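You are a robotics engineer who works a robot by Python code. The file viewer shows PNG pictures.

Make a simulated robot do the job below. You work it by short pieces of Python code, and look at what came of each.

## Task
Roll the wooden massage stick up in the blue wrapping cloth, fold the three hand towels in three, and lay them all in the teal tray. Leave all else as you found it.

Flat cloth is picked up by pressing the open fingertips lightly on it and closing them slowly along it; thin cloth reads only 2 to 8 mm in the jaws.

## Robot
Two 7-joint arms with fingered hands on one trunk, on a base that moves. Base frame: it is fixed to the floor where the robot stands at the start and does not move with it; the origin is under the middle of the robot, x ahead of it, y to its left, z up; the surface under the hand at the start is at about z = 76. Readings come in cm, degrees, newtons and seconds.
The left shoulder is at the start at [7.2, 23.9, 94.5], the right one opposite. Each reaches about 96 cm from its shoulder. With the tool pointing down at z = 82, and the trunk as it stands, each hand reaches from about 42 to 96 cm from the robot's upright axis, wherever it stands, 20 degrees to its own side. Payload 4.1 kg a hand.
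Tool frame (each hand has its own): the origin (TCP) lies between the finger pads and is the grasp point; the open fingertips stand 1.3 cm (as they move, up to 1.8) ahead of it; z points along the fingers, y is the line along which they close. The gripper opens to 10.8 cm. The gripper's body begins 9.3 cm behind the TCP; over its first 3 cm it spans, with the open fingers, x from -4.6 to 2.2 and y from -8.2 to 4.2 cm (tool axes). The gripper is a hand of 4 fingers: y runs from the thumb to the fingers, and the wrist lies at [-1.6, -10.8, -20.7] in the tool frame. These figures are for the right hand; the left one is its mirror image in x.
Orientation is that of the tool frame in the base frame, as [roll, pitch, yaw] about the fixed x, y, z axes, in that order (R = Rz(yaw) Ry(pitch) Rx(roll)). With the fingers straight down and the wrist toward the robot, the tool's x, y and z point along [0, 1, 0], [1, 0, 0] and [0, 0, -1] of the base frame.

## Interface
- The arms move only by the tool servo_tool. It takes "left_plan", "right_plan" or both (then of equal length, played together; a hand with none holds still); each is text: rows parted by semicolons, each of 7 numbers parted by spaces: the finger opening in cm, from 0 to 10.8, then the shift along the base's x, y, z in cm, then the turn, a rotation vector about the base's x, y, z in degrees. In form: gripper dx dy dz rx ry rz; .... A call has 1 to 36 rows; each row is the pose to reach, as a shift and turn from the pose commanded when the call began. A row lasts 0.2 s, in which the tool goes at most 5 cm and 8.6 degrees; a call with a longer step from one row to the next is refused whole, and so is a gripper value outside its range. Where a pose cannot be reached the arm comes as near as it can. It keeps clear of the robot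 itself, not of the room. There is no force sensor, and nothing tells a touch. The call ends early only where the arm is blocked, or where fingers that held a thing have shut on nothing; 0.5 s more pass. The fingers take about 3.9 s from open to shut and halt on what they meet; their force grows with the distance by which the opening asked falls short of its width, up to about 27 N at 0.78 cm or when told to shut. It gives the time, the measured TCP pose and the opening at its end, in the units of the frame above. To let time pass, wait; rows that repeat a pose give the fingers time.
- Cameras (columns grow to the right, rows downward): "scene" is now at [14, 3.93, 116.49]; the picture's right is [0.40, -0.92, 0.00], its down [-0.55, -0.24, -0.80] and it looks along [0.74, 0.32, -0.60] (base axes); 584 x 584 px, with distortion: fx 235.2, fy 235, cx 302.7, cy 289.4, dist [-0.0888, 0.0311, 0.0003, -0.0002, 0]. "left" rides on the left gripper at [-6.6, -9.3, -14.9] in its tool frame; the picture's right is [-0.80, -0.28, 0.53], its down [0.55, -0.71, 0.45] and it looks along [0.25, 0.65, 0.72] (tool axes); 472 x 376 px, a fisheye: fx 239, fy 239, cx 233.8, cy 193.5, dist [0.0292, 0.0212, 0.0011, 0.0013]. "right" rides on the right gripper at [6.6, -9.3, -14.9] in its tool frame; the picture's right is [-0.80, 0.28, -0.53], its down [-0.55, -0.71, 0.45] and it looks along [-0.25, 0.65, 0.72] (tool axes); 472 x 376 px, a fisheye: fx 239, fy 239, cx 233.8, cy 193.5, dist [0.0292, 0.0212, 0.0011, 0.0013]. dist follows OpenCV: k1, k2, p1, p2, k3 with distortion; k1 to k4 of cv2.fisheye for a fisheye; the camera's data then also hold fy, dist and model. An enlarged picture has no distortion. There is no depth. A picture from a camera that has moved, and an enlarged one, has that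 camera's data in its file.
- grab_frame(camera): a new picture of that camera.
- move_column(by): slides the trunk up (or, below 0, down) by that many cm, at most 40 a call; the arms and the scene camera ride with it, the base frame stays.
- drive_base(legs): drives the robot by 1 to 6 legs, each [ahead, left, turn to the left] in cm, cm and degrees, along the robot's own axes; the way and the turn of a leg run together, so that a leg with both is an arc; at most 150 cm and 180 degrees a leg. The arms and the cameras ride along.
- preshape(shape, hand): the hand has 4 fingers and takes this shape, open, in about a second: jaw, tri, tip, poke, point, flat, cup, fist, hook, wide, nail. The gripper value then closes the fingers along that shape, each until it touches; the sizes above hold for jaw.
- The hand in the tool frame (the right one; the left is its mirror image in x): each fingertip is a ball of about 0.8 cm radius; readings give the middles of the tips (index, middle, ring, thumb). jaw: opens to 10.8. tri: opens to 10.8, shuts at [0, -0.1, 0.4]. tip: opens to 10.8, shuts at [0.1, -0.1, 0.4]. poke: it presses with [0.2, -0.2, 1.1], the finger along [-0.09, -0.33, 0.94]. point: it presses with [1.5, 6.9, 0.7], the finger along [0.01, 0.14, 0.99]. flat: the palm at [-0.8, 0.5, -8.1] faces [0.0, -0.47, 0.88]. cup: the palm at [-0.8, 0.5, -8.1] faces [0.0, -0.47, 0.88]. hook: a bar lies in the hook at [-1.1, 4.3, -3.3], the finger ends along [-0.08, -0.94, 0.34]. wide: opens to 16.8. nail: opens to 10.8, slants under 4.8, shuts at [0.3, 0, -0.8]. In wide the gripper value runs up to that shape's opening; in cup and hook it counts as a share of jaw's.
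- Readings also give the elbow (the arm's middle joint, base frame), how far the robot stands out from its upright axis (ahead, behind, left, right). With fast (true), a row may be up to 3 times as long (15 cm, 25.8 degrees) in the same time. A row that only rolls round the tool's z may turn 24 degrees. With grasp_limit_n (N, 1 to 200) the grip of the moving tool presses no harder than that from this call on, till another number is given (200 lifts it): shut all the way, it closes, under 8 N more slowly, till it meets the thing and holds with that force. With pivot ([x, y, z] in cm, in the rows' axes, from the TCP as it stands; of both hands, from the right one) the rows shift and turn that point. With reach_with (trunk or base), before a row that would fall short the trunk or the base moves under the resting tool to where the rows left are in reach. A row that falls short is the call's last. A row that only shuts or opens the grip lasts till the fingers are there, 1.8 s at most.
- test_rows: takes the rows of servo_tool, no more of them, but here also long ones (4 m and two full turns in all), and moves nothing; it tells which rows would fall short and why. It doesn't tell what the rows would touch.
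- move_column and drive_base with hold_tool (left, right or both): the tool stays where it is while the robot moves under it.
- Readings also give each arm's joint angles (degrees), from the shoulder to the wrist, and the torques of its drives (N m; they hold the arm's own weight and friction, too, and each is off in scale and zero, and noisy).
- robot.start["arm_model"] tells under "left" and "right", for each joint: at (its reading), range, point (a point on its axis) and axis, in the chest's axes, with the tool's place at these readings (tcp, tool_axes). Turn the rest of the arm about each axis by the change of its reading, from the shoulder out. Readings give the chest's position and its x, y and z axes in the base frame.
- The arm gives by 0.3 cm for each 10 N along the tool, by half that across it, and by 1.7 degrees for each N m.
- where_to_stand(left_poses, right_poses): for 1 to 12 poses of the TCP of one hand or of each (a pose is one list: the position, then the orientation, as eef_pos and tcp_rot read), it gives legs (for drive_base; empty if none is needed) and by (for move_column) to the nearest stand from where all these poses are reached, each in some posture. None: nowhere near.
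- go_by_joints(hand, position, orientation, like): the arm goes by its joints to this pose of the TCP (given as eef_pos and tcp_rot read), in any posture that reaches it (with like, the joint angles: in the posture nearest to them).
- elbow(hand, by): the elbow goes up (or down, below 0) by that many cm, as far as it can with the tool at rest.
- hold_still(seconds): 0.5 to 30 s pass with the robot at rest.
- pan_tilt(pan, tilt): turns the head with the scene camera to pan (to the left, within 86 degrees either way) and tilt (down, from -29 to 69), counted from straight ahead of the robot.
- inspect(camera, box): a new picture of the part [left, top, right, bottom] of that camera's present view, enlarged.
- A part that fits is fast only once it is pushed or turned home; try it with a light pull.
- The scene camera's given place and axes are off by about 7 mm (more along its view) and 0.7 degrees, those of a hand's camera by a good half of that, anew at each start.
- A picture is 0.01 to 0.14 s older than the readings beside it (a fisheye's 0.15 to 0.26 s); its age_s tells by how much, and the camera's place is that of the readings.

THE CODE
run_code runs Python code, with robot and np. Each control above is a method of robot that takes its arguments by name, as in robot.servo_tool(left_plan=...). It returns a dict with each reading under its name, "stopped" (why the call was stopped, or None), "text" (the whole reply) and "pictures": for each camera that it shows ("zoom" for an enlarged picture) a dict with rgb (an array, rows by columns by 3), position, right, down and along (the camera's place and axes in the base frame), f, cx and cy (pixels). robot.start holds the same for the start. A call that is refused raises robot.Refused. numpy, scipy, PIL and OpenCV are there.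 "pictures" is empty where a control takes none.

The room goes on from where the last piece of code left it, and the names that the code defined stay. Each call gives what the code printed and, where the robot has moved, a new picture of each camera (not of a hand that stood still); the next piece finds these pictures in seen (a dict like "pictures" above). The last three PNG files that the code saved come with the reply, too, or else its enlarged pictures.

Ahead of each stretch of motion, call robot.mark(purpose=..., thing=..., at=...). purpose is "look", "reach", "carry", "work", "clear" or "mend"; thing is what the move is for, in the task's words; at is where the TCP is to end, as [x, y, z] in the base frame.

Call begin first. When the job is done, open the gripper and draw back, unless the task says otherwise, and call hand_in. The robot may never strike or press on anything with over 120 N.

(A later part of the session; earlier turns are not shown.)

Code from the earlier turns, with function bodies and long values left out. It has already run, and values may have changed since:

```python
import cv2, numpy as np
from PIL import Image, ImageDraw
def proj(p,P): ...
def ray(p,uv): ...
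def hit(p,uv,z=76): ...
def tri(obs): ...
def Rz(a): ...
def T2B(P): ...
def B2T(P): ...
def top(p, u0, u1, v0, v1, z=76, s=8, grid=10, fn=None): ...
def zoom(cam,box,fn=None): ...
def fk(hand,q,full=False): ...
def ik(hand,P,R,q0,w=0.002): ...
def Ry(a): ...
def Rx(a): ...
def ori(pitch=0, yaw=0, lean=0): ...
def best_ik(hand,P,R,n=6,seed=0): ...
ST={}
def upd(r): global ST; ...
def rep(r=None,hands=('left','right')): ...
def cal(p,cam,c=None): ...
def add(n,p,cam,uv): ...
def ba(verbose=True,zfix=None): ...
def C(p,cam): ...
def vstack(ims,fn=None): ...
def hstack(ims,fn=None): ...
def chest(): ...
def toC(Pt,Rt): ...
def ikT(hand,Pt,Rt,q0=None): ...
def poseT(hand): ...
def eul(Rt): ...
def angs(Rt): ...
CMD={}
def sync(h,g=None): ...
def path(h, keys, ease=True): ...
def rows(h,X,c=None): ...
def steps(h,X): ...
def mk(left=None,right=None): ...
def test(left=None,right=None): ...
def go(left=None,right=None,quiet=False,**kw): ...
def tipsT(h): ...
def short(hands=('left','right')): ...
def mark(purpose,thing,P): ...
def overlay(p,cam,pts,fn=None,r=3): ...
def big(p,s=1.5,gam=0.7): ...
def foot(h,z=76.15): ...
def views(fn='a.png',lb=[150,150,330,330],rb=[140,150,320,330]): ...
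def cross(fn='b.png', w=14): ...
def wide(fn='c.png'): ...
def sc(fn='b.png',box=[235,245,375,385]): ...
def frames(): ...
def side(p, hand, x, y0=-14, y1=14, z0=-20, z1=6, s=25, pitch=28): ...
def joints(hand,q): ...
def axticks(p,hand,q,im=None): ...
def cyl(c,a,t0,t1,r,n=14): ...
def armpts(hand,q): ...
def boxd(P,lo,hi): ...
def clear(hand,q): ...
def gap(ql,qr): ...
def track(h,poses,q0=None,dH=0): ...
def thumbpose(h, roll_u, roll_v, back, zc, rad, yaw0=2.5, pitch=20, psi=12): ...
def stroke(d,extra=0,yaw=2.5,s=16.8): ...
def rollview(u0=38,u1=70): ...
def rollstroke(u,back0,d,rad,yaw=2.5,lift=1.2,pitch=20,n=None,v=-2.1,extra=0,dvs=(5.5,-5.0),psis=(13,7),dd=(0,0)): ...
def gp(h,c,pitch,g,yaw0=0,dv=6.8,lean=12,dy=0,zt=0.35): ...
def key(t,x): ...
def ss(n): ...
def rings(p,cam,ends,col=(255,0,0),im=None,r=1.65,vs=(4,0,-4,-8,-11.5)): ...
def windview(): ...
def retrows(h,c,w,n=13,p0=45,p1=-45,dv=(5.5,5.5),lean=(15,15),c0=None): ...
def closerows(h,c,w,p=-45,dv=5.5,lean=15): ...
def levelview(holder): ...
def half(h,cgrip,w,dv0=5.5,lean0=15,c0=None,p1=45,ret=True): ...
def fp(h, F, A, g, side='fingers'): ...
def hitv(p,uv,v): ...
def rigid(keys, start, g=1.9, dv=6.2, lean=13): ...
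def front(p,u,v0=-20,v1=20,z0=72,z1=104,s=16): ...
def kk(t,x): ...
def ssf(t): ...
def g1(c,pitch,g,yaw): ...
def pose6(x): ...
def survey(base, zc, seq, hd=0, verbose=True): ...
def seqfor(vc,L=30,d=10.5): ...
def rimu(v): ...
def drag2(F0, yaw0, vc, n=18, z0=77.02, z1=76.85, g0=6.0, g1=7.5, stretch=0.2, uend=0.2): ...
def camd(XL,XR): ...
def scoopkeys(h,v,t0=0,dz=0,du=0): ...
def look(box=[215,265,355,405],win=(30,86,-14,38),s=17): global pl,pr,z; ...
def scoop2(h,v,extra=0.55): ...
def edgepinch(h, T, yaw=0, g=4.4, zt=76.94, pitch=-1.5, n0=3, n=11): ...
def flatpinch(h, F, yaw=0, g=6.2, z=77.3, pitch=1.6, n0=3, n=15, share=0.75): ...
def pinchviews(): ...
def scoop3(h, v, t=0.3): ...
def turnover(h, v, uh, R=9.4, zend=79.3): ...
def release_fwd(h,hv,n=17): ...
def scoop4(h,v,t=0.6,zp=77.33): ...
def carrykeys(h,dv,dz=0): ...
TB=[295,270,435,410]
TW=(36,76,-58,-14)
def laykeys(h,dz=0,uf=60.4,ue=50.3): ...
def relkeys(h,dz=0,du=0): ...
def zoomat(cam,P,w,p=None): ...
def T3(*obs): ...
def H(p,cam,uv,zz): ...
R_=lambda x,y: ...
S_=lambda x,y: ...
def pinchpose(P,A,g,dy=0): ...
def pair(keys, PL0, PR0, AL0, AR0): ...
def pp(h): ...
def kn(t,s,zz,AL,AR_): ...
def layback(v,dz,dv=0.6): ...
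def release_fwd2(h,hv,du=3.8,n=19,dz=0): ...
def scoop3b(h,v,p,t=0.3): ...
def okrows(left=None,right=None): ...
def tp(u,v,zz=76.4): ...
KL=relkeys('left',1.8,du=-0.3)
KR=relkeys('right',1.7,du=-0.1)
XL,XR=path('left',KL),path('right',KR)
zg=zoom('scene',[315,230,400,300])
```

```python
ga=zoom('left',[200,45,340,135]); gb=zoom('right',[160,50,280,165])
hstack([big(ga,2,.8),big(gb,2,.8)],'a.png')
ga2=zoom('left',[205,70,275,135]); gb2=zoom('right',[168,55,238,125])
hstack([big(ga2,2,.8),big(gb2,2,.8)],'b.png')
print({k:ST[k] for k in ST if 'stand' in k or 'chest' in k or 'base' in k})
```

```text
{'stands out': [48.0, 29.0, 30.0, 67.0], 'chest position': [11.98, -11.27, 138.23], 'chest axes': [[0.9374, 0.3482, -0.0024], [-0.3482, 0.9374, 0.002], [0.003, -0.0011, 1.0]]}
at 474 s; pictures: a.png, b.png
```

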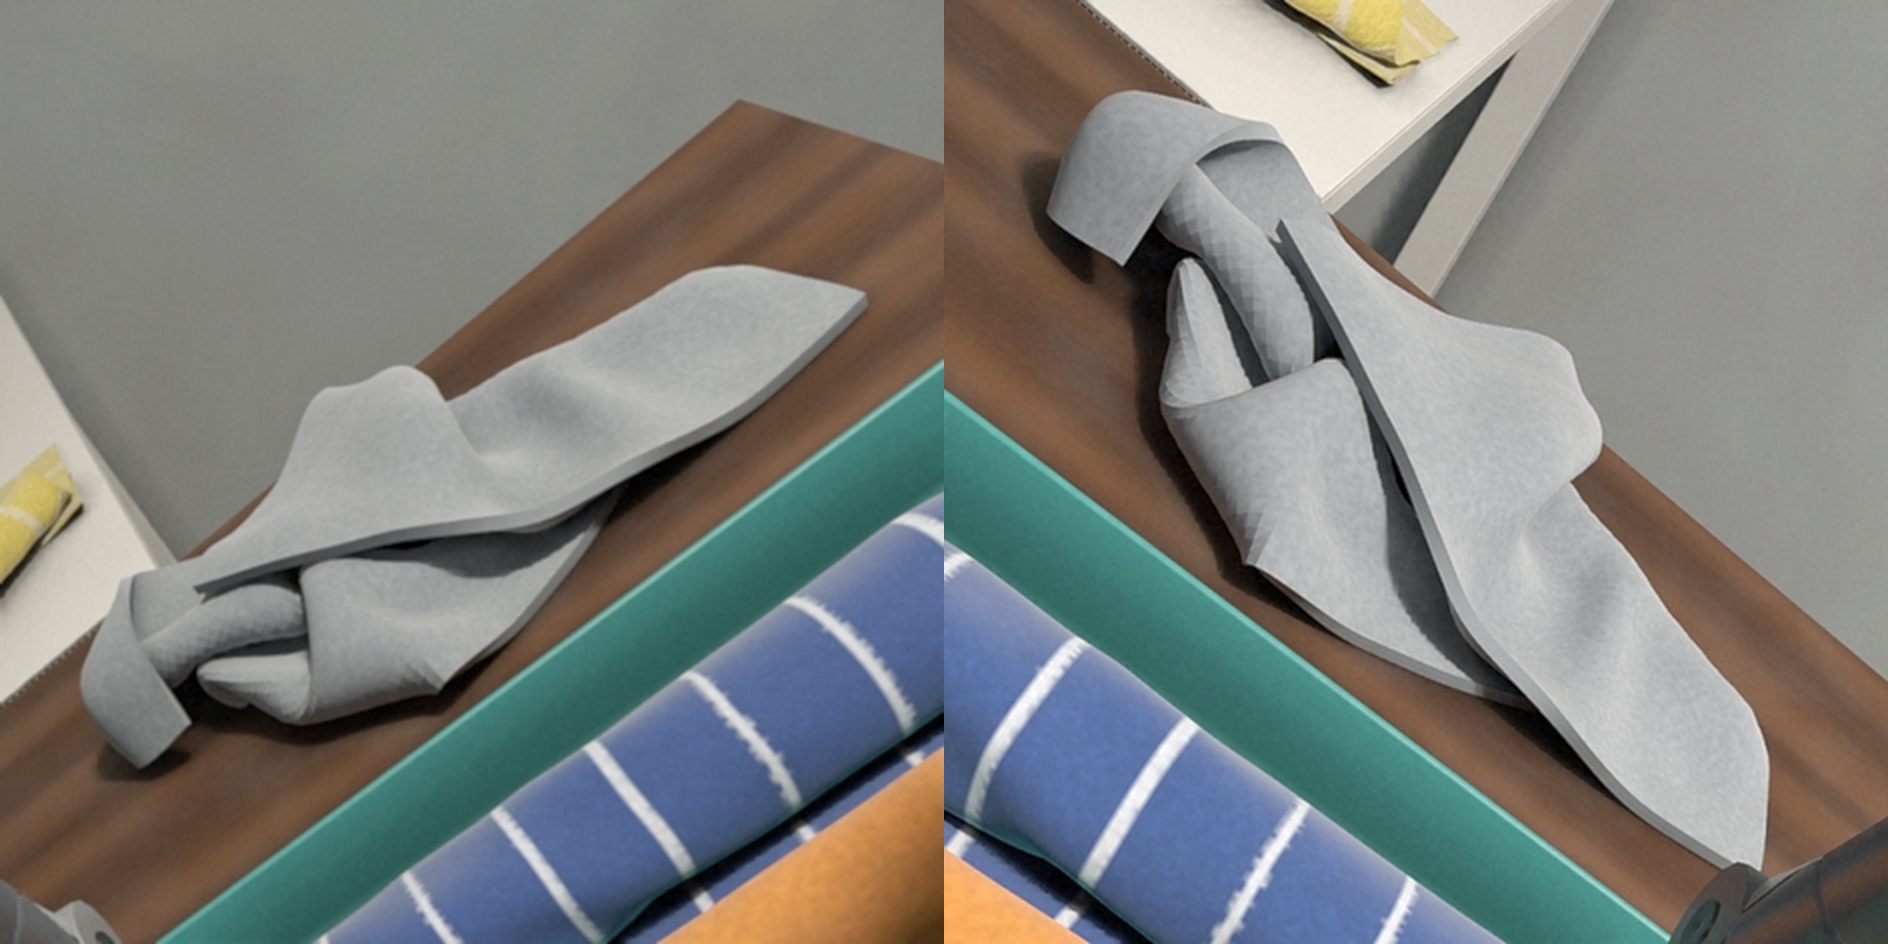

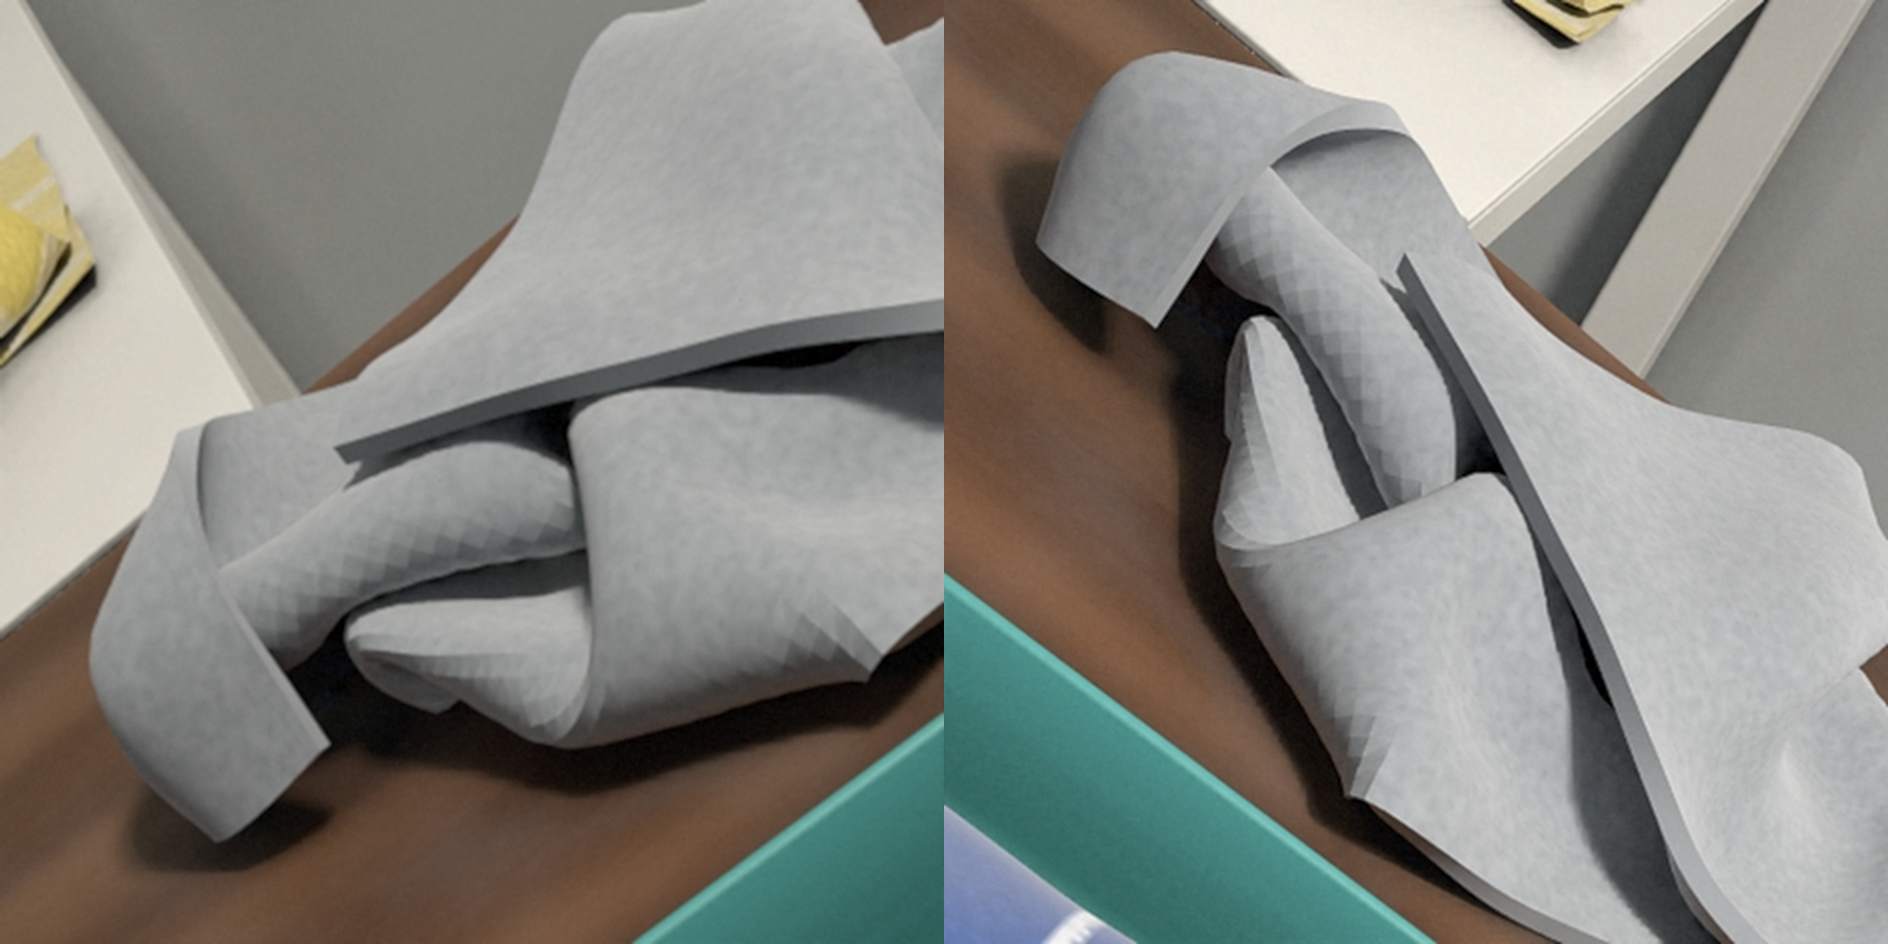

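```python
def g3(s,l,r,L=ga,Rr=gb):
    obs=[]
    if s: obs.append((zg,'scene',np.array(s)/1.8))
    if l: obs.append((L,'left',np.array(l)/2))
    if r: obs.append((Rr,'right',(np.array(r)-[944,0])/2))
    return T3(*obs)
print('A',g3((274,517),(335,447),(1406,254),ga2,gb2), g3(None,(335,447),(1406,254),ga2,gb2))
print('B',g3((901,696),(866,292),None))
print('D',g3((185,619),(330,745),(1158,328),ga2,gb2), g3(None,(330,745),(1158,328),ga2,gb2))
print('D2',g3((110,615),(220,842),(1037,243),ga2,gb2))
print('ridge',g3((368,582),(580,402),(1490,475),ga2,gb2))
print('tip of low fold',g3((222,578),(352,630),(1255,318),ga2,gb2))
print('near low corner',g3((428,786),(868,682),(1352,796),ga2,gb2))
print('far peak',g3((467,342),(330,388),(1550,338)))
print('far peak2',g3((548,415),(412,367),(1600,450)))
print('B side fold',g3((835,566),(745,265),(1768,765)))
print('edge bend',g3((592,700),(540,512),(1480,630)))
```

```text
A (array([ 85.5, -29.6,  81. ]), [0.14, 0.18, 0.04]) (array([ 86.9, -29.4,  80.2]), [0.05, 0.05])
B (array([ 81.1, -52.1,  76.6]), [0.15, 0.15])
D (array([ 83.5, -26.7,  77.8]), [0.06, 0.17, 0.13]) (array([ 85.3, -26.4,  76.7]), [0.07, 0.07])
D2 (array([ 84.1, -24.1,  77.2]), [0.06, 0.17, 0.12])
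ridge (array([ 83.6, -33. ,  79.8]), [0.01, 0.04, 0.05])
tip of low fold (array([ 84.7, -28. ,  78.6]), [0.11, 0.1, 0.02])
near low corner (array([ 76.3, -34.5,  77.5]), [0.26, 0.34, 0.09])
far peak (array([ 95.8, -37.8,  78.8]), [0.42, 0.28, 0.5])
far peak2 (array([ 92.7, -40.8,  78.5]), [0.1, 0.14, 0.11])
B side fold (array([ 87.3, -51.3,  76.3]), [0.06, 0.08, 0.11])
edge bend (array([ 79.5, -40.4,  78.4]), [0.23, 0.41, 0.18])
at 474 s; pictures: none, as the robot has not moved
```

```python
Ac=np.array([85.6,-29.6,81.0]); ed=np.array([-0.5,-0.866,0]); nn=np.array([0.866,-0.5,0])
E=Ac+1.7*ed+[0,0,-0.3]
AA=[35,-30,0]
x1=fp('left',E-1.0*nn+[0,0,2.5],AA,4.0,'thumb'); x2=fp('left',E-1.0*nn+[0,0,-1.7],AA,4.0,'thumb'); x3=fp('left',E+1.5*nn+[0,0,0],AA,0,'thumb')
print(x1.round(1),x2.round(1),x3.round(1))
for dH in (-8,-12,-15):
    tr=track('left',[(x[:3],x[3:6]) for x in path('left',[kk(8,x1),kk(10,x2),kk(12,x3)])],dH=dH)
    for t in tr[-5::2]: print(dH,t[0].round(),round(float(np.max(t[1])),2),t[2])
```

```text
[ 85.7 -31.6  85.   35.  -30.    0.    4. ] [ 85.7 -31.6  80.8  35.  -30.    0.    4. ] [ 86.5 -32.1  81.4  35.  -30.    0.    0. ]
-8 [ 56.  -1. -68.  25. -82. -12. 146.] 0.01 {'table': np.float64(10.4), 'tray': np.float64(7.7), 'W': array([ 68.6, -19.9,  95.8]), 'a6': array([ 0.26,  0.8 , -0.54])}
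-8 [ 59.  -4. -82.  15. -89. -15. 169.] 1.16 {'table': np.float64(10.3), 'tray': np.float64(7.1), 'W': array([ 67.6, -19.9,  92.3]), 'a6': array([ 0.43,  0.89, -0.17])}
-8 [ 60.  -5. -81.  14. -89. -14. 169.] 1.52 {'table': np.float64(11.0), 'tray': np.float64(7.9), 'W': array([ 68.1, -20.3,  93.1]), 'a6': array([ 0.42,  0.89, -0.17])}
-12 [ 46.  -6. -43.  40. -41. -13.  74.] 0.0 {'table': np.float64(8.2), 'tray': np.float64(4.1), 'W': array([ 68.6, -19.9,  95.8]), 'a6': array([-0.39, -0.09, -0.91])}
-12 [ 44. -20.  -5.  30. -40.  -1.  33.] 0.39 {'table': np.float64(6.6), 'tray': np.float64(2.5), 'W': array([ 68.6, -19.5,  91.8]), 'a6': array([-0.57, -0.63, -0.52])}
-12 [ 46. -20.  -5.  28. -37.  -1.  31.] 0.62 {'table': np.float64(7.5), 'tray': np.float64(3.4), 'W': array([ 69.4, -19.8,  92.5]), 'a6': array([-0.58, -0.66, -0.49])}
-15 [ 45.  -5. -42.  49. -24. -19.  56.] 0.0 {'table': np.float64(8.3), 'tray': np.float64(4.5), 'W': array([ 68.6, -19.9,  95.8]), 'a6': array([-0.5 , -0.35, -0.79])}
-15 [ 43. -13. -26.  37. -41.  -8.  56.] 0.0 {'table': np.float64(4.5), 'tray': np.float64(0.4), 'W': array([ 68.6, -19.9,  91.6]), 'a6': array([-0.5 , -0.36, -0.78])}
-15 [ 45. -14. -23.  34. -43.  -7.  55.] 0.0 {'table': np.float64(5.0), 'tray': np.float64(0.9), 'W': array([ 69.3, -20.3,  92.1]), 'a6': array([-0.5 , -0.37, -0.78])}
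at 474 s; pictures: none, as the robot has not moved
```

```python
def track_hd(h,poses,hd,db=(0,0),dH=0,q0=None):
    # as track(), after the base has turned by hd and shifted by db (table frame)
    c0=list(ST['chest position']); a0=ST['chest axes']
    bp=T2B(np.array([6.84,-14.44,0.])); off=np.array(c0)-bp
    q=np.array(ST[h+'_joint angles']) if q0 is None else q0; out=[]
    try:
        ST['chest position']=list(T2B(np.array([6.84+db[0],-14.44+db[1],0.]))+Rz(hd)@off+[0,0,dH]); ST['chest axes']=(Rz(hd)@np.array(a0).T).T.tolist()
        for P,A in poses:
            q,e=ik(h,*toC(np.array(P),ori(*A)),q); out.append((q,e,clear(h,q)))
    finally:
        ST['chest position']=c0; ST['chest axes']=a0
    return out
def turned(x,hd,db=(0,0)):
    b=np.array([6.84,-14.44,0]); y=x.copy(); y[:3]=b+[db[0],db[1],0]+Rz(hd)@(x[:3]-b); y[4]+=hd; return y
for hd,db in ((-25,(0,0)),(-32,(0,0)),(-20,(0,-12)),(0,(6,-22))):
    c=CMD['left'].copy(); CMD['left']=turned(c,hd,db)
    X=path('left',[kk(10,x1+[-3,1,5,0,0,0,0]),kk(12,x1),kk(14,x2),kk(16,x3)]); CMD['left']=c
    tr=track_hd('left',[(x[:3],x[3:6]) for x in X],hd,db)
    print(hd,db,min(t[2]['tray'] for t in tr))
    for t in tr[-5::2]: print('  ',t[0].round(),round(float(np.max(t[1])),2),t[2])
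```

```text
-25 (0, 0) 5.4
   [ 34.  24. -53.  46. -72. -22. 131.] 0.0 {'table': np.float64(9.1), 'tray': np.float64(5.6), 'W': array([ 68.6, -19.9,  95.8]), 'a6': array([ 0.13,  0.69, -0.72])}
   [ 39.  21. -63.  32. -86. -24. 155.] 0.0 {'table': np.float64(7.4), 'tray': np.float64(5.4), 'W': array([ 68.6, -19.9,  91.6]), 'a6': array([ 0.34,  0.85, -0.4 ])}
   [ 40.  21. -63.  31. -87. -23. 157.] 0.0 {'table': np.float64(8.1), 'tray': np.float64(5.9), 'W': array([ 69.3, -20.3,  92.1]), 'a6': array([ 0.35,  0.86, -0.38])}
-32 (0, 0) 4.3
   [ 27.  30. -48.  54. -67. -24. 125.] 0.0 {'table': np.float64(8.7), 'tray': np.float64(4.9), 'W': array([ 68.6, -19.9,  95.8]), 'a6': array([ 0.07,  0.62, -0.78])}
   [ 31.  28. -55.  42. -81. -25. 146.] 0.0 {'table': np.float64(6.2), 'tray': np.float64(4.3), 'W': array([ 68.6, -19.9,  91.6]), 'a6': array([ 0.26,  0.8 , -0.53])}
   [ 32.  28. -55.  41. -81. -25. 146.] 0.0 {'table': np.float64(6.8), 'tray': np.float64(4.5), 'W': array([ 69.3, -20.3,  92.1]), 'a6': array([ 0.27,  0.8 , -0.53])}
-20 (0, -12) 0.7
   [ 20.   9.  -7.  53. -62.   4.  73.] 0.0 {'table': np.float64(8.2), 'tray': np.float64(4.1), 'W': array([ 68.6, -19.9,  95.8]), 'a6': array([-0.4 , -0.11, -0.91])}
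   [ 23.   0.  10.  42. -57.  13.  50.] 0.0 {'table': np.float64(4.8), 'tray': np.float64(0.7), 'W': array([ 68.6, -19.9,  91.6]), 'a6': array([-0.53, -0.44, -0.73])}
   [ 24.   0.  10.  41. -57.  13.  50.] 0.0 {'table': np.float64(5.4), 'tray': np.float64(1.3), 'W': array([ 69.3, -20.3,  92.1]), 'a6': array([-0.53, -0.43, -0.73])}
0 (6, -22) 0.8
   [ 23.   9. -31.  54. -44.   5.  63.] 0.0 {'table': np.float64(8.3), 'tray': np.float64(4.2), 'W': array([ 68.6, -19.9,  95.8]), 'a6': array([-0.46, -0.25, -0.85])}
   [ 24.   2. -19.  43. -41.  13.  49.] 0.0 {'table': np.float64(4.9), 'tray': np.float64(0.8), 'W': array([ 68.6, -19.9,  91.6]), 'a6': array([-0.53, -0.46, -0.71])}
   [ 25.   1. -20.  42. -41.  13.  49.] 0.0 {'table': np.float64(5.4), 'tray': np.float64(1.3), 'W': array([ 69.3, -20.3,  92.1]), 'a6': array([-0.53, -0.45, -0.72])}
at 474 s; pictures: none, as the robot has not moved
```

```python
for pit,yw in ((27,-30),(24,-25)):
  AA=[pit,yw,0]
  x1=fp('left',E-1.0*nn+[0,0,2.5],AA,4.0,'thumb'); x2=fp('left',E-1.0*nn+[0,0,-1.7],AA,4.0,'thumb'); x3=fp('left',E+1.5*nn+[0,0,0],AA,0,'thumb')
  for hd,db in ((-25,(0,0)),(-32,(0,0))):
    c=CMD['left'].copy(); CMD['left']=turned(c,hd,db)
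    X=path('left',[kk(10,x1+[-3,1,5,0,0,0,0]),kk(12,x1),kk(14,x2),kk(16,x3)]); CMD['left']=c
    tr=track_hd('left',[(x[:3],x[3:6]) for x in X],hd,db)
    print(pit,hd,db,min(t[2]['tray'] for t in tr))
    for t in tr[-5::2]: print('  ',t[0].round(),round(float(np.max(t[1])),2),t[2])
print(turned(CMD['left'],-30).round(1),turned(CMD['right'],-30).round(1), ST['right_elbow'] if 'right_elbow' in ST else list(ST))
```

```text
27 -25 (0, 0) 4.0
   [ 32.  19. -43.  49. -42. -19.  90.] 0.0 {'table': np.float64(10.7), 'tray': np.float64(6.6), 'W': array([ 70.3, -20.8,  98.2]), 'a6': array([-0.38,  0.22, -0.9 ])}
   [ 35.  17. -45.  33. -79. -12. 131.] 0.0 {'table': np.float64(7.5), 'tray': np.float64(4.1), 'W': array([ 70.3, -20.8,  94.1]), 'a6': array([ 0.04,  0.73, -0.68])}
   [ 36.  17. -44.  33. -76. -11. 127.] 0.0 {'table': np.float64(8.1), 'tray': np.float64(4.2), 'W': array([ 70.9, -21.2,  94.8]), 'a6': array([-0.  ,  0.7 , -0.72])}
27 -32 (0, 0) 2.6
   [ 26.  27. -42.  58. -39. -23.  92.] 0.0 {'table': np.float64(10.7), 'tray': np.float64(6.6), 'W': array([ 70.3, -20.8,  98.2]), 'a6': array([-0.37,  0.24, -0.9 ])}
   [ 26.  22. -34.  44. -65. -14. 110.] 0.0 {'table': np.float64(6.7), 'tray': np.float64(2.6), 'W': array([ 70.3, -20.8,  94.1]), 'a6': array([-0.18,  0.51, -0.84])}
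   [ 27.  22. -35.  44. -61. -14. 107.] 0.0 {'table': np.float64(7.4), 'tray': np.float64(3.3), 'W': array([ 70.9, -21.2,  94.8]), 'a6': array([-0.21,  0.47, -0.86])}
24 -25 (0, 0) 3.4
   [ 34.  20. -49.  51. -31. -27.  87.] 0.0 {'table': np.float64(11.6), 'tray': np.float64(7.5), 'W': array([ 70.2, -22.4,  99.1]), 'a6': array([-0.46,  0.16, -0.87])}
   [ 35.  15. -46.  36. -51. -18. 106.] 0.0 {'table': np.float64(7.5), 'tray': np.float64(3.4), 'W': array([ 70.2, -22.4,  94.9]), 'a6': array([-0.31,  0.44, -0.84])}
   [ 36.  15. -47.  37. -47. -19. 102.] 0.0 {'table': np.float64(8.3), 'tray': np.float64(4.2), 'W': array([ 70.7, -22.9,  95.8]), 'a6': array([-0.34,  0.39, -0.85])}
24 -32 (0, 0) 3.3
   [ 28.  27. -46.  60. -29. -31.  88.] 0.0 {'table': np.float64(11.6), 'tray': np.float64(7.5), 'W': array([ 70.2, -22.4,  99.1]), 'a6': array([-0.45,  0.17, -0.87])}
   [ 28.  23. -43.  47. -44. -23.  99.] 0.0 {'table': np.float64(7.4), 'tray': np.float64(3.3), 'W': array([ 70.2, -22.4,  94.9]), 'a6': array([-0.37,  0.35, -0.86])}
   [ 29.  23. -43.  48. -41. -24.  97.] 0.0 {'table': np.float64(8.3), 'tray': np.float64(4.2), 'W': array([ 70.7, -22.9,  95.8]), 'a6': array([-0.39,  0.31, -0.87])}
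[ 36.9 -44.6  90.1   2.  -29.    0.    5.5] [ 27.3 -61.5  90.    2.  -29.    0.    5.5] [50.9, -59.4, 128.6]
at 474 s; pictures: none, as the robot has not moved
```

```python
chest0=(list(ST['chest position']),np.array(ST['chest axes']).copy())
mark('reach','grey hand towel',turned(CMD['left'],-30)[:3])
r=robot.drive_base(legs=[[0,0,-30]]); upd(r); print(r['text'][:500]); print(r['stopped'])
sync('left',5.5); sync('right',5.5); print(CMD, ST['chest position'], ST['chest axes'])
```

```text
time: 476.3
left_eef_pos: [50.19, -28.9, 90.0]
left_tcp_rot: [178.1, 0.2, 81.5]
left_width: 5.33
left_shape: jaw
left_fingertips: [[-0.88, 3.49, 0.33], [0.94, 3.58, 0.36], [2.79, 3.47, 0.03], [0.36, -3.52, 0.24]]
left_joint angles: [13.9, -0.1, -71.3, 100.8, -25.3, -94.4, 72.9]
left_joint torques: [7.99, -9.99, 1.82, 8.7, -1.83, 0.35, 0.07]
left_elbow: [31.79, 6.2, 101.3]
right_eef_pos: [47.09, -48.04, 89.99]
right_tcp_rot: [177.9, -0.2, 81.2]
right_width: 5.4
right_shape: jaw
right_fingertips: 
None
{'left': array([ 37.05, -44.52,  90.  ,   1.9 , -28.8 ,  -0.2 ,   5.5 ]), 'right': array([ 27.5 , -61.39,  89.99,   2.1 , -29.1 ,   0.2 ,   5.5 ])} [11.89, -11.41, 138.23] [[0.986, -0.1668, -0.0026], [0.1668, 0.986, 0.0017], [0.0022, -0.0021, 1.0]]
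at 476 s; pictures: scene, right, left
```

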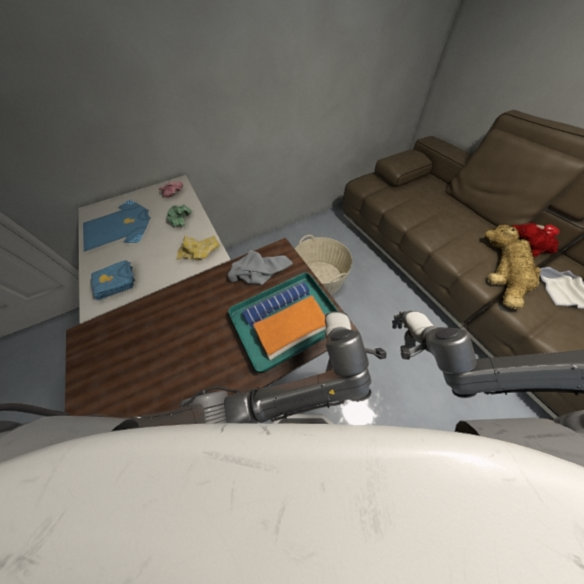

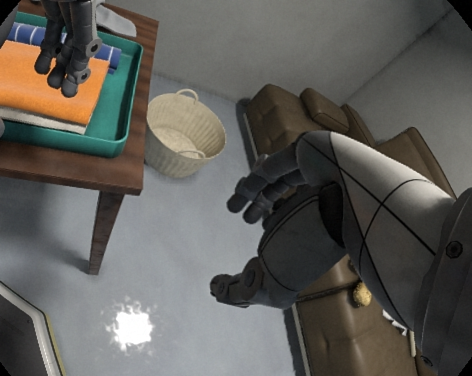

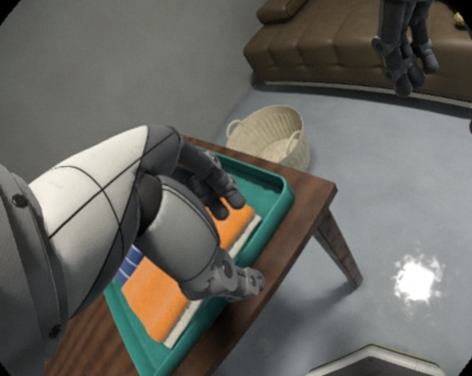

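```python
AA=[24,-25,0]
xh=fp('left',E-2.2*nn+[0,0,3.8],AA,4.2,'thumb')
c=CMD['left']
KL=[(8,[62,-37,91],[13,-27,0],4.6),kk(16,xh)]
XL=path('left',KL)
tr=track('left',[(x[:3],x[3:6]) for x in XL]); print(tr[-1][0].round(),min(t[2]['tray'] for t in tr),min(t[2]['table'] for t in tr),xh.round(1))
if okrows(XL):
    mark('reach','grey hand towel',xh[:3]); go(XL)
```

```text
[ 27.  27. -45.  64. -27. -33.  83.] 8.8 12.9 [ 85.1 -31.   85.9  24.  -25.    0.    4.2]
t 480.0 left P [ 85.1  -31.03  85.9 ] A [ 23.9 -25.1  -0.1] err [-0.04  0.01 -0.04] w 4.24 cmd 4.2 q [ 27  27 -46  65 -26 -34  83] tq [18.92  5.73  5.05  6.88 -1.14  0.25  0.02]
     tool tips [[-0.82, 2.86, 0.4], [0.97, 2.89, 0.44], [2.8, 2.86, -0.03], [0.19, -2.92, 0.26]] tip z [85.89 85.87 86.28 83.68]
at 480 s; pictures: scene, left
```

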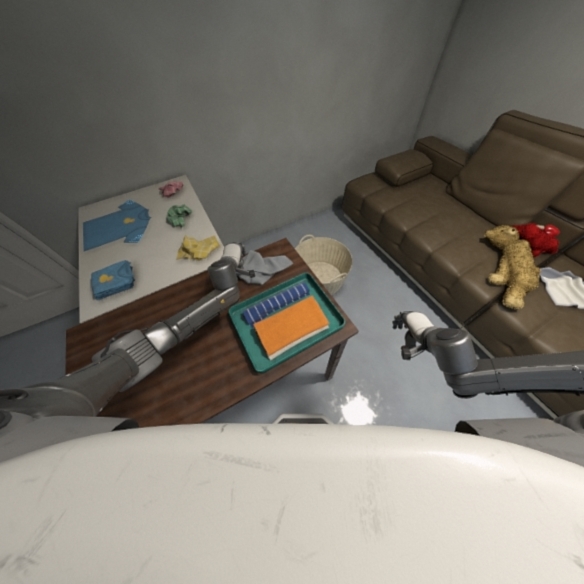

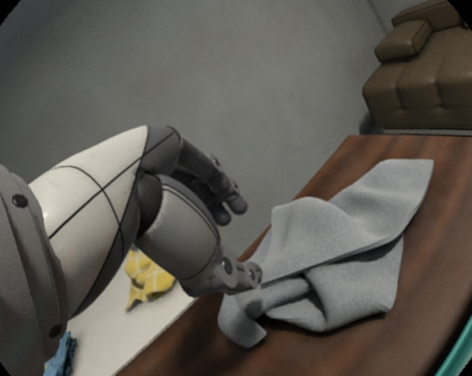

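```python
pl=robot.grab_frame(camera='left')['pictures']['left']; big(pl,2).save('a.png')
h1=zoom('left',[200,190,350,340]); s1=zoom('scene',[205,225,305,305]); hstack([big(h1,1.9,.8),big(s1,1.5,.8)],'b.png')
print(proj(C(pl,'left'),T2B(Ac)))
```

```text
[259.11 282.05]
at 480 s; pictures: a.png, b.png
```

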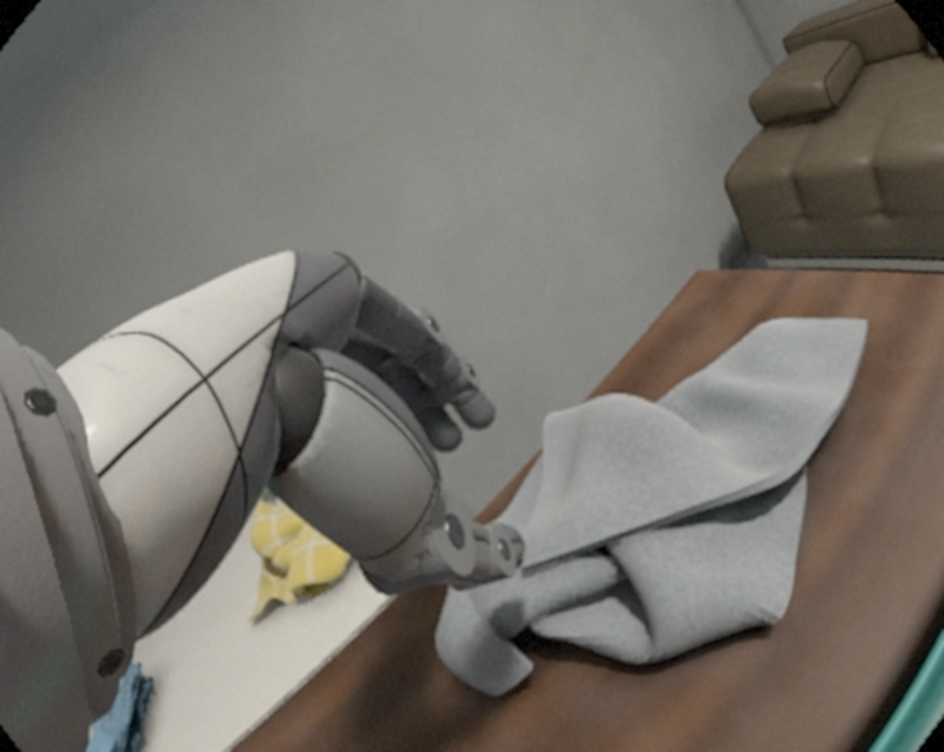

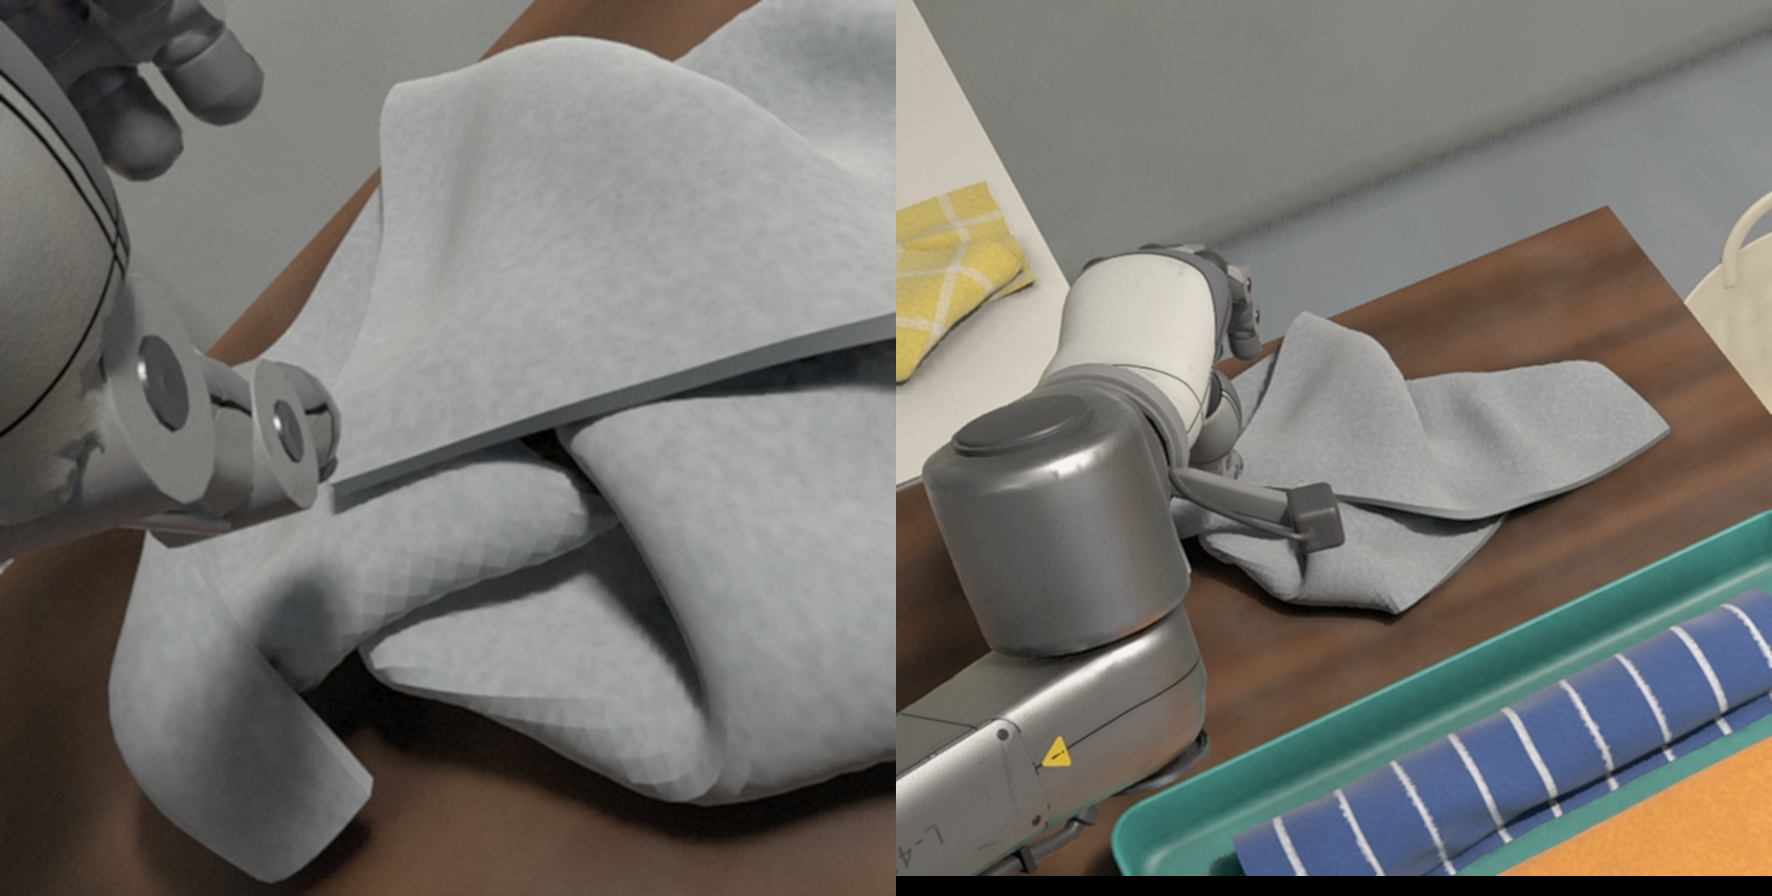

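```python
def g4(h,s,l,r):
    obs=[(h1,'left',np.array(h)/1.9)]
    if s: obs.append((zg,'scene',np.array(s)/1.8))
    if l: obs.append((ga2,'left',np.array(l)/2))
    if r: obs.append((gb2,'right',(np.array(r)-[944,0])/2))
    return T3(*obs)
print('A',g4((330,484),(274,517),(335,447),(1406,254)),g4((330,484),None,(335,447),(1406,254)),g4((330,484),(274,517),None,None))
print('D',g4((373,780),(185,619),(330,745),(1158,328)),g4((373,780),None,(330,745),(1158,328)))
print('ridge',g4((562,432),(368,582),(580,402),(1490,475)))
print('lowtip',g4((362,652),(222,578),(352,630),(1255,318)))
# points on the edge and on the fold below
for uv in [(420,455),(500,427)]:
    for zz in (80.2,80.6): print(uv,zz,H(h1,'left',np.array(uv)/1.9,zz))
for uv in [(420,500),(440,540),(450,590)]:
    for zz in (79,79.5,80): print(uv,zz,H(h1,'left',np.array(uv)/1.9,zz))
for zz in (79,79.5,80): print('scene fold front',H(zg,'scene',np.array((290,590))/1.8,zz))
```

```text
A (array([ 85.4, -29.6,  81. ]), [0.09, 0.17, 0.16, 0.07]) (array([ 85.4, -29.6,  80.9]), [0.05, 0.11, 0.13]) (array([ 85.2, -29.6,  81.2]), [0.12, 0.12])
D (array([ 83.5, -26.7,  77.8]), [0.03, 0.06, 0.16, 0.14]) (array([ 83.6, -26.7,  77.7]), [0.04, 0.13, 0.16])
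ridge (array([ 83.5, -33. ,  79.8]), [0.13, 0.05, 0.07, 0.03])
lowtip (array([ 84.6, -28. ,  78.6]), [0.07, 0.13, 0.08, 0.01])
(420, 455) 80.2 [ 85.  -31.   80.2]
(420, 455) 80.6 [ 84.6 -31.   80.6]
(500, 427) 80.2 [ 84.1 -32.3  80.2]
(500, 427) 80.6 [ 83.7 -32.2  80.6]
(420, 500) 79 [ 85.5 -30.5  79. ]
(420, 500) 79.5 [ 85.  -30.5  79.5]
(420, 500) 80 [ 84.5 -30.4  80. ]
(440, 540) 79 [ 84.6 -30.2  79. ]
(440, 540) 79.5 [ 84.1 -30.2  79.5]
(440, 540) 80 [ 83.7 -30.2  80. ]
(450, 590) 79 [ 83.7 -29.8  79. ]
(450, 590) 79.5 [ 83.3 -29.8  79.5]
(450, 590) 80 [ 82.9 -29.8  80. ]
scene fold front [ 83.8 -30.4  79. ]
scene fold front [ 83.4 -30.3  79.5]
scene fold front [ 83.  -30.2  80. ]
at 480 s; pictures: none, as the robot has not moved
```

```python
Eg=np.array([84.68,-31.0,0]); AA=[25,-26,0]
def th(n,zz,g,A=None,e=0): return fp('left',Eg+n*nn+e*ed+[0,0,zz],A or AA,g,'thumb')
KL=[kk(3,th(-1.3,80.9,4.2)),kk(5,th(-1.05,79.4,4.2)),kk(7,th(-0.2,79.15,4.2)),kk(9,th(0.5,79.8,4.2))]
XL=path('left',KL)
tr=track('left',[(x[:3],x[3:6]) for x in XL]); print(tr[-1][0].round(),min(t[2]['tray'] for t in tr),min(t[2]['table'] for t in tr))
if okrows(XL):
    mark('reach','grey hand towel',XL[-1,:3]); go(XL)
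```

```text
[ 31.  19. -40.  41. -49. -19. 100.] 3.2 7.3
t 482.9 left P [ 87.31 -32.33  81.34] A [ 25.  -25.9  -0.1] err [-0.06  0.02  0.06] w 4.22 cmd 4.2 q [ 30  19 -38  43 -48 -20  96] tq [19.98  5.37  3.68  6.49 -0.53  0.14  0.06]
     tool tips [[-0.82, 2.86, 0.4], [0.97, 2.89, 0.44], [2.8, 2.86, -0.03], [0.19, -2.92, 0.26]] tip z [81.39 81.36 81.77 79.07]
at 483 s; pictures: scene, left
```

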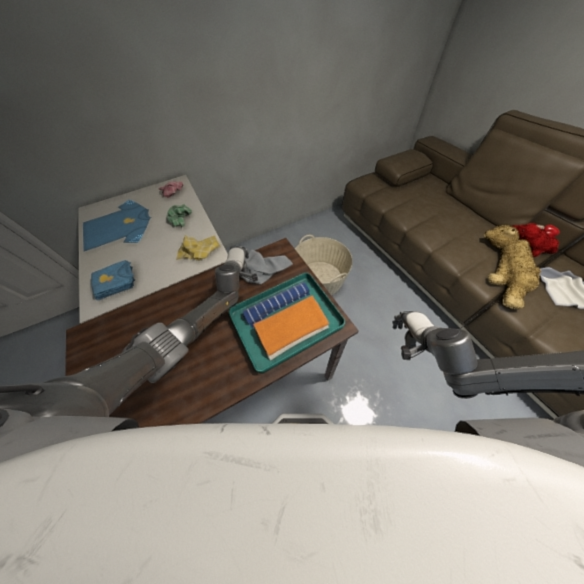

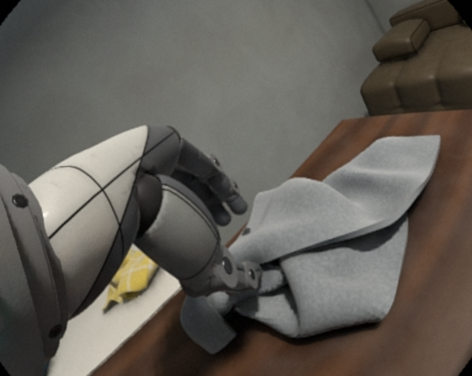

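```python
pl=robot.grab_frame(camera='left')['pictures']['left']
h2=zoom('left',[200,190,330,320]); s2=zoom('scene',[225,235,295,295]); hstack([big(h2,1.9,.8),big(s2,1.5,.8)],'b.png')
```

```text
at 483 s; pictures: b.png
```

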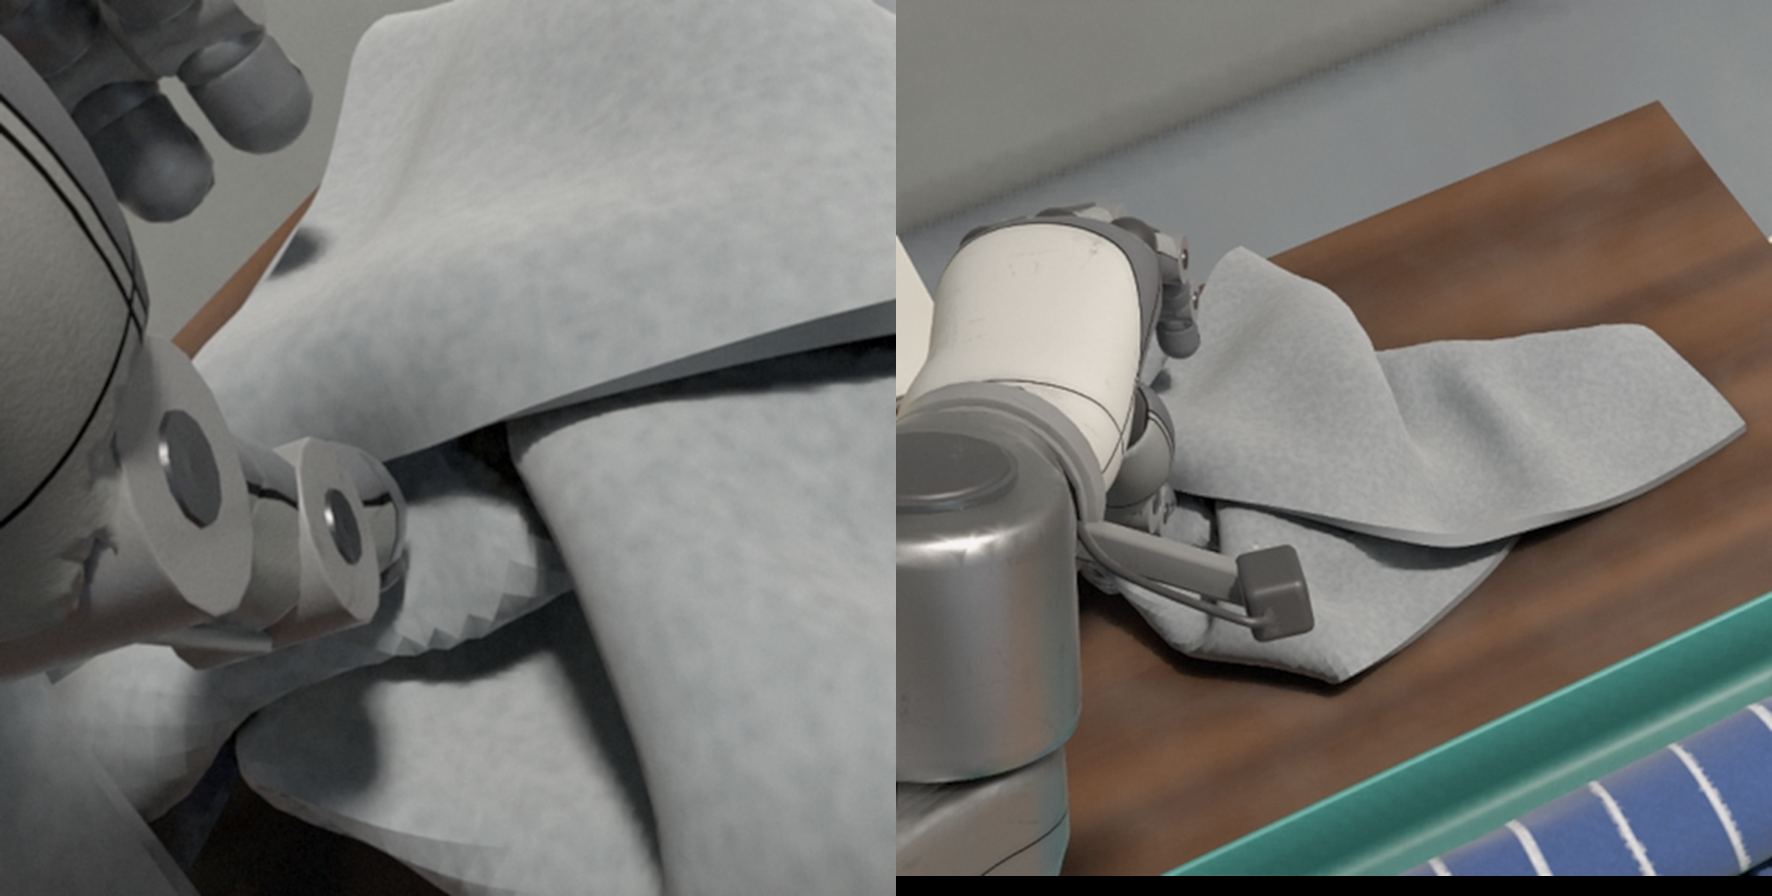

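```python
def tipsT(h):
    P,R=poseT(h); return P+np.array(ST[h+'_fingertips'])@R.T
tt=tipsT('left'); print(tt.round(2))
h3=zoom('left',[225,235,295,305]); s3=zoom('scene',[236,252,266,282])
def draw(p,cam,pts,s):
    im=big(p,s,.7); d=ImageDraw.Draw(im)
    for P,col in pts:
        x,y=np.ravel(proj(C(p,cam),T2B(np.array(P))))*s; d.ellipse([x-4,y-4,x+4,y+4],outline=col,width=2)
    return im
pts=[(tt[3],'red'),(tt[3]+0.8*nn,'yellow'),(tt[3]+[0,0,0.8],'lime'),(tt[0],'cyan'),(tt[1],'cyan'),(Ac,'magenta')]
hstack([draw(h3,'left',pts,1.9),draw(s3,'scene',pts,1.5)],'a.png')
def curve3(pa,ca,A,pb,cb,B):
    # match points of polyline A (picture a) to polyline B (picture b)
    B=np.array(B,float); Bs=np.vstack([np.linspace(B[i],B[i+1],40) for i in range(len(B)-1)]); out=[]
    for a in A:
        best=min(((T3((pa,ca,a),(pb,cb,b))) for b in Bs),key=lambda t:sum(t[1])); out.append(best)
    return out
print(curve3(h2,'left',np.array([(390,459),(450,437),(510,416),(600,385)])/1.9,s2,'scene',(np.array([(1150,488),(1180,492),(1260,504),(1350,522)])-[896,0])/1.5))
```

```text
[[ 89.43 -34.27  82.19]
 [ 90.25 -32.68  82.16]
 [ 90.85 -30.93  82.57]
 [ 85.11 -31.05  79.87]]
[(array([ 84.5, -32. ,  80.6]), [0.0, 0.0]), (array([ 83.9, -32.6,  80.7]), [0.0, 0.0]), (array([ 83.4, -33.2,  80.7]), [0.01, 0.01]), (array([ 82.6, -34. ,  80.8]), [0.01, 0.01])]
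at 483 s; pictures: a.png
```

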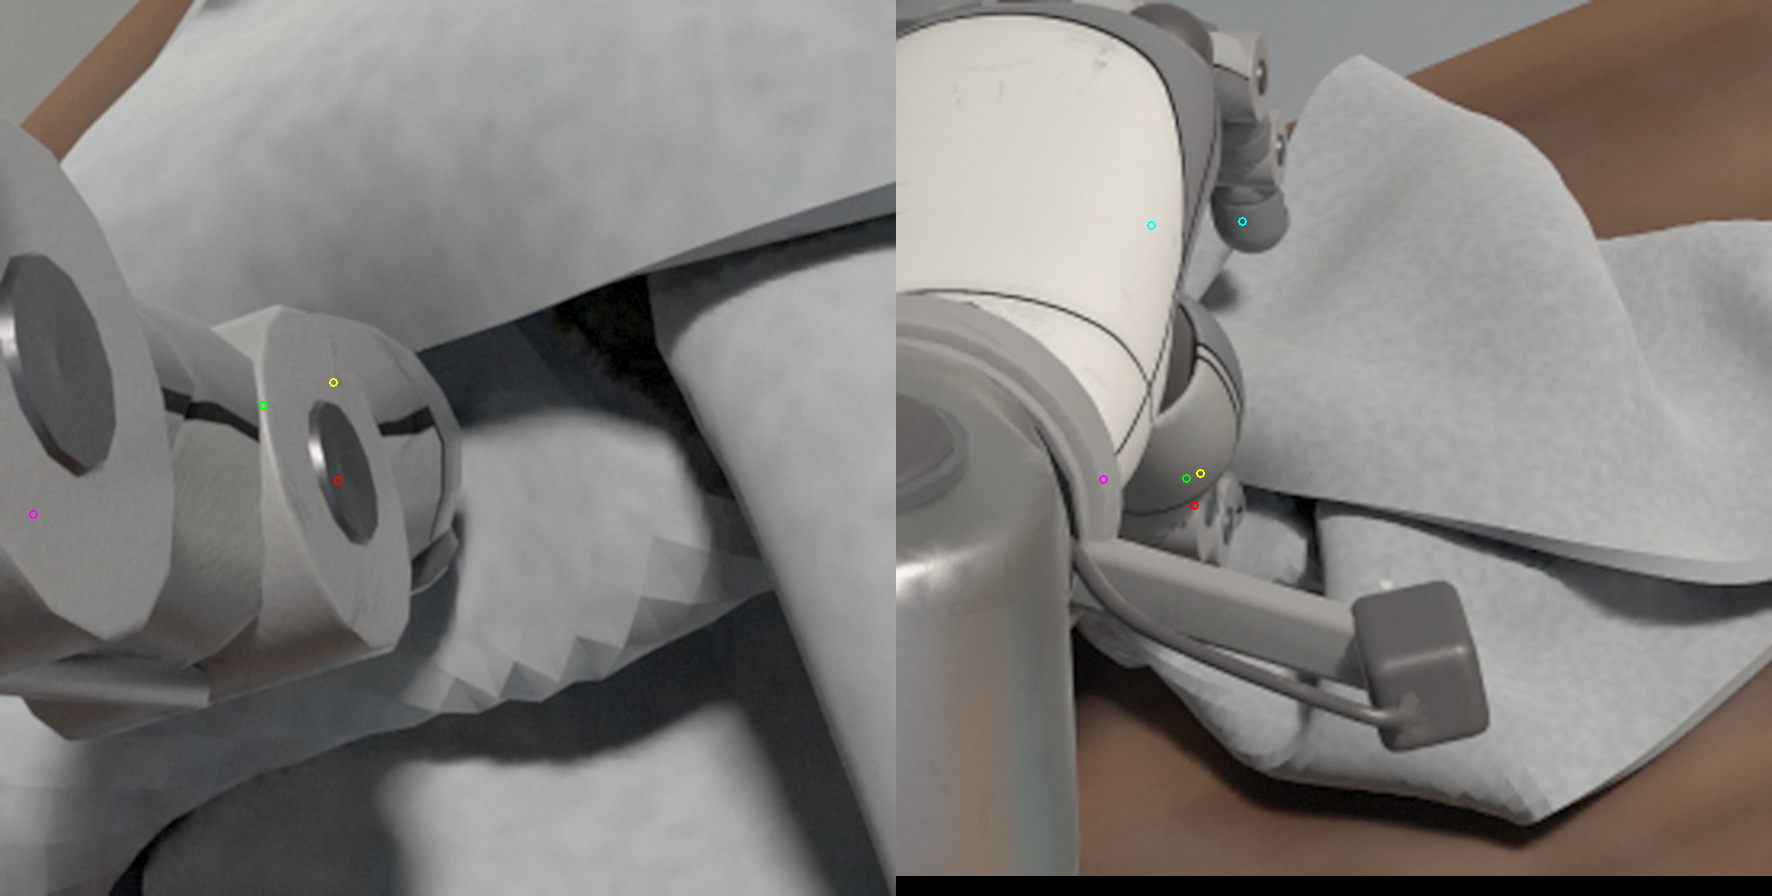

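```python
KL=[kk(3,th(0.85,80.9,4.2,[28,-26,0])),kk(6,th(1.2,81.9,4.2,[32,-26,0]))]
XL=path('left',KL)
tr=track('left',[(x[:3],x[3:6]) for x in XL]); print(tr[-1][0].round(),min(t[2]['tray'] for t in tr),min(t[2]['table'] for t in tr))
if okrows(XL):
    mark('reach','grey hand towel',XL[-1,:3]); go(XL)
```

```text
[ 29.  20. -36.  43. -70. -19. 116.] 3.9 8.0
t 484.7 left P [ 87.78 -32.63  83.7 ] A [ 32.1 -25.8   0. ] err [-0.02 -0.02  0.03] w 4.22 cmd 4.2 q [ 29  20 -36  45 -68 -20 114] tq [20.51  5.79  3.66  6.68  0.17 -0.22 -0.04]
     tool tips [[-0.82, 2.86, 0.4], [0.97, 2.89, 0.44], [2.8, 2.86, -0.03], [0.19, -2.92, 0.26]] tip z [84.08 84.06 84.45 81.13]
at 485 s; pictures: scene, left
```

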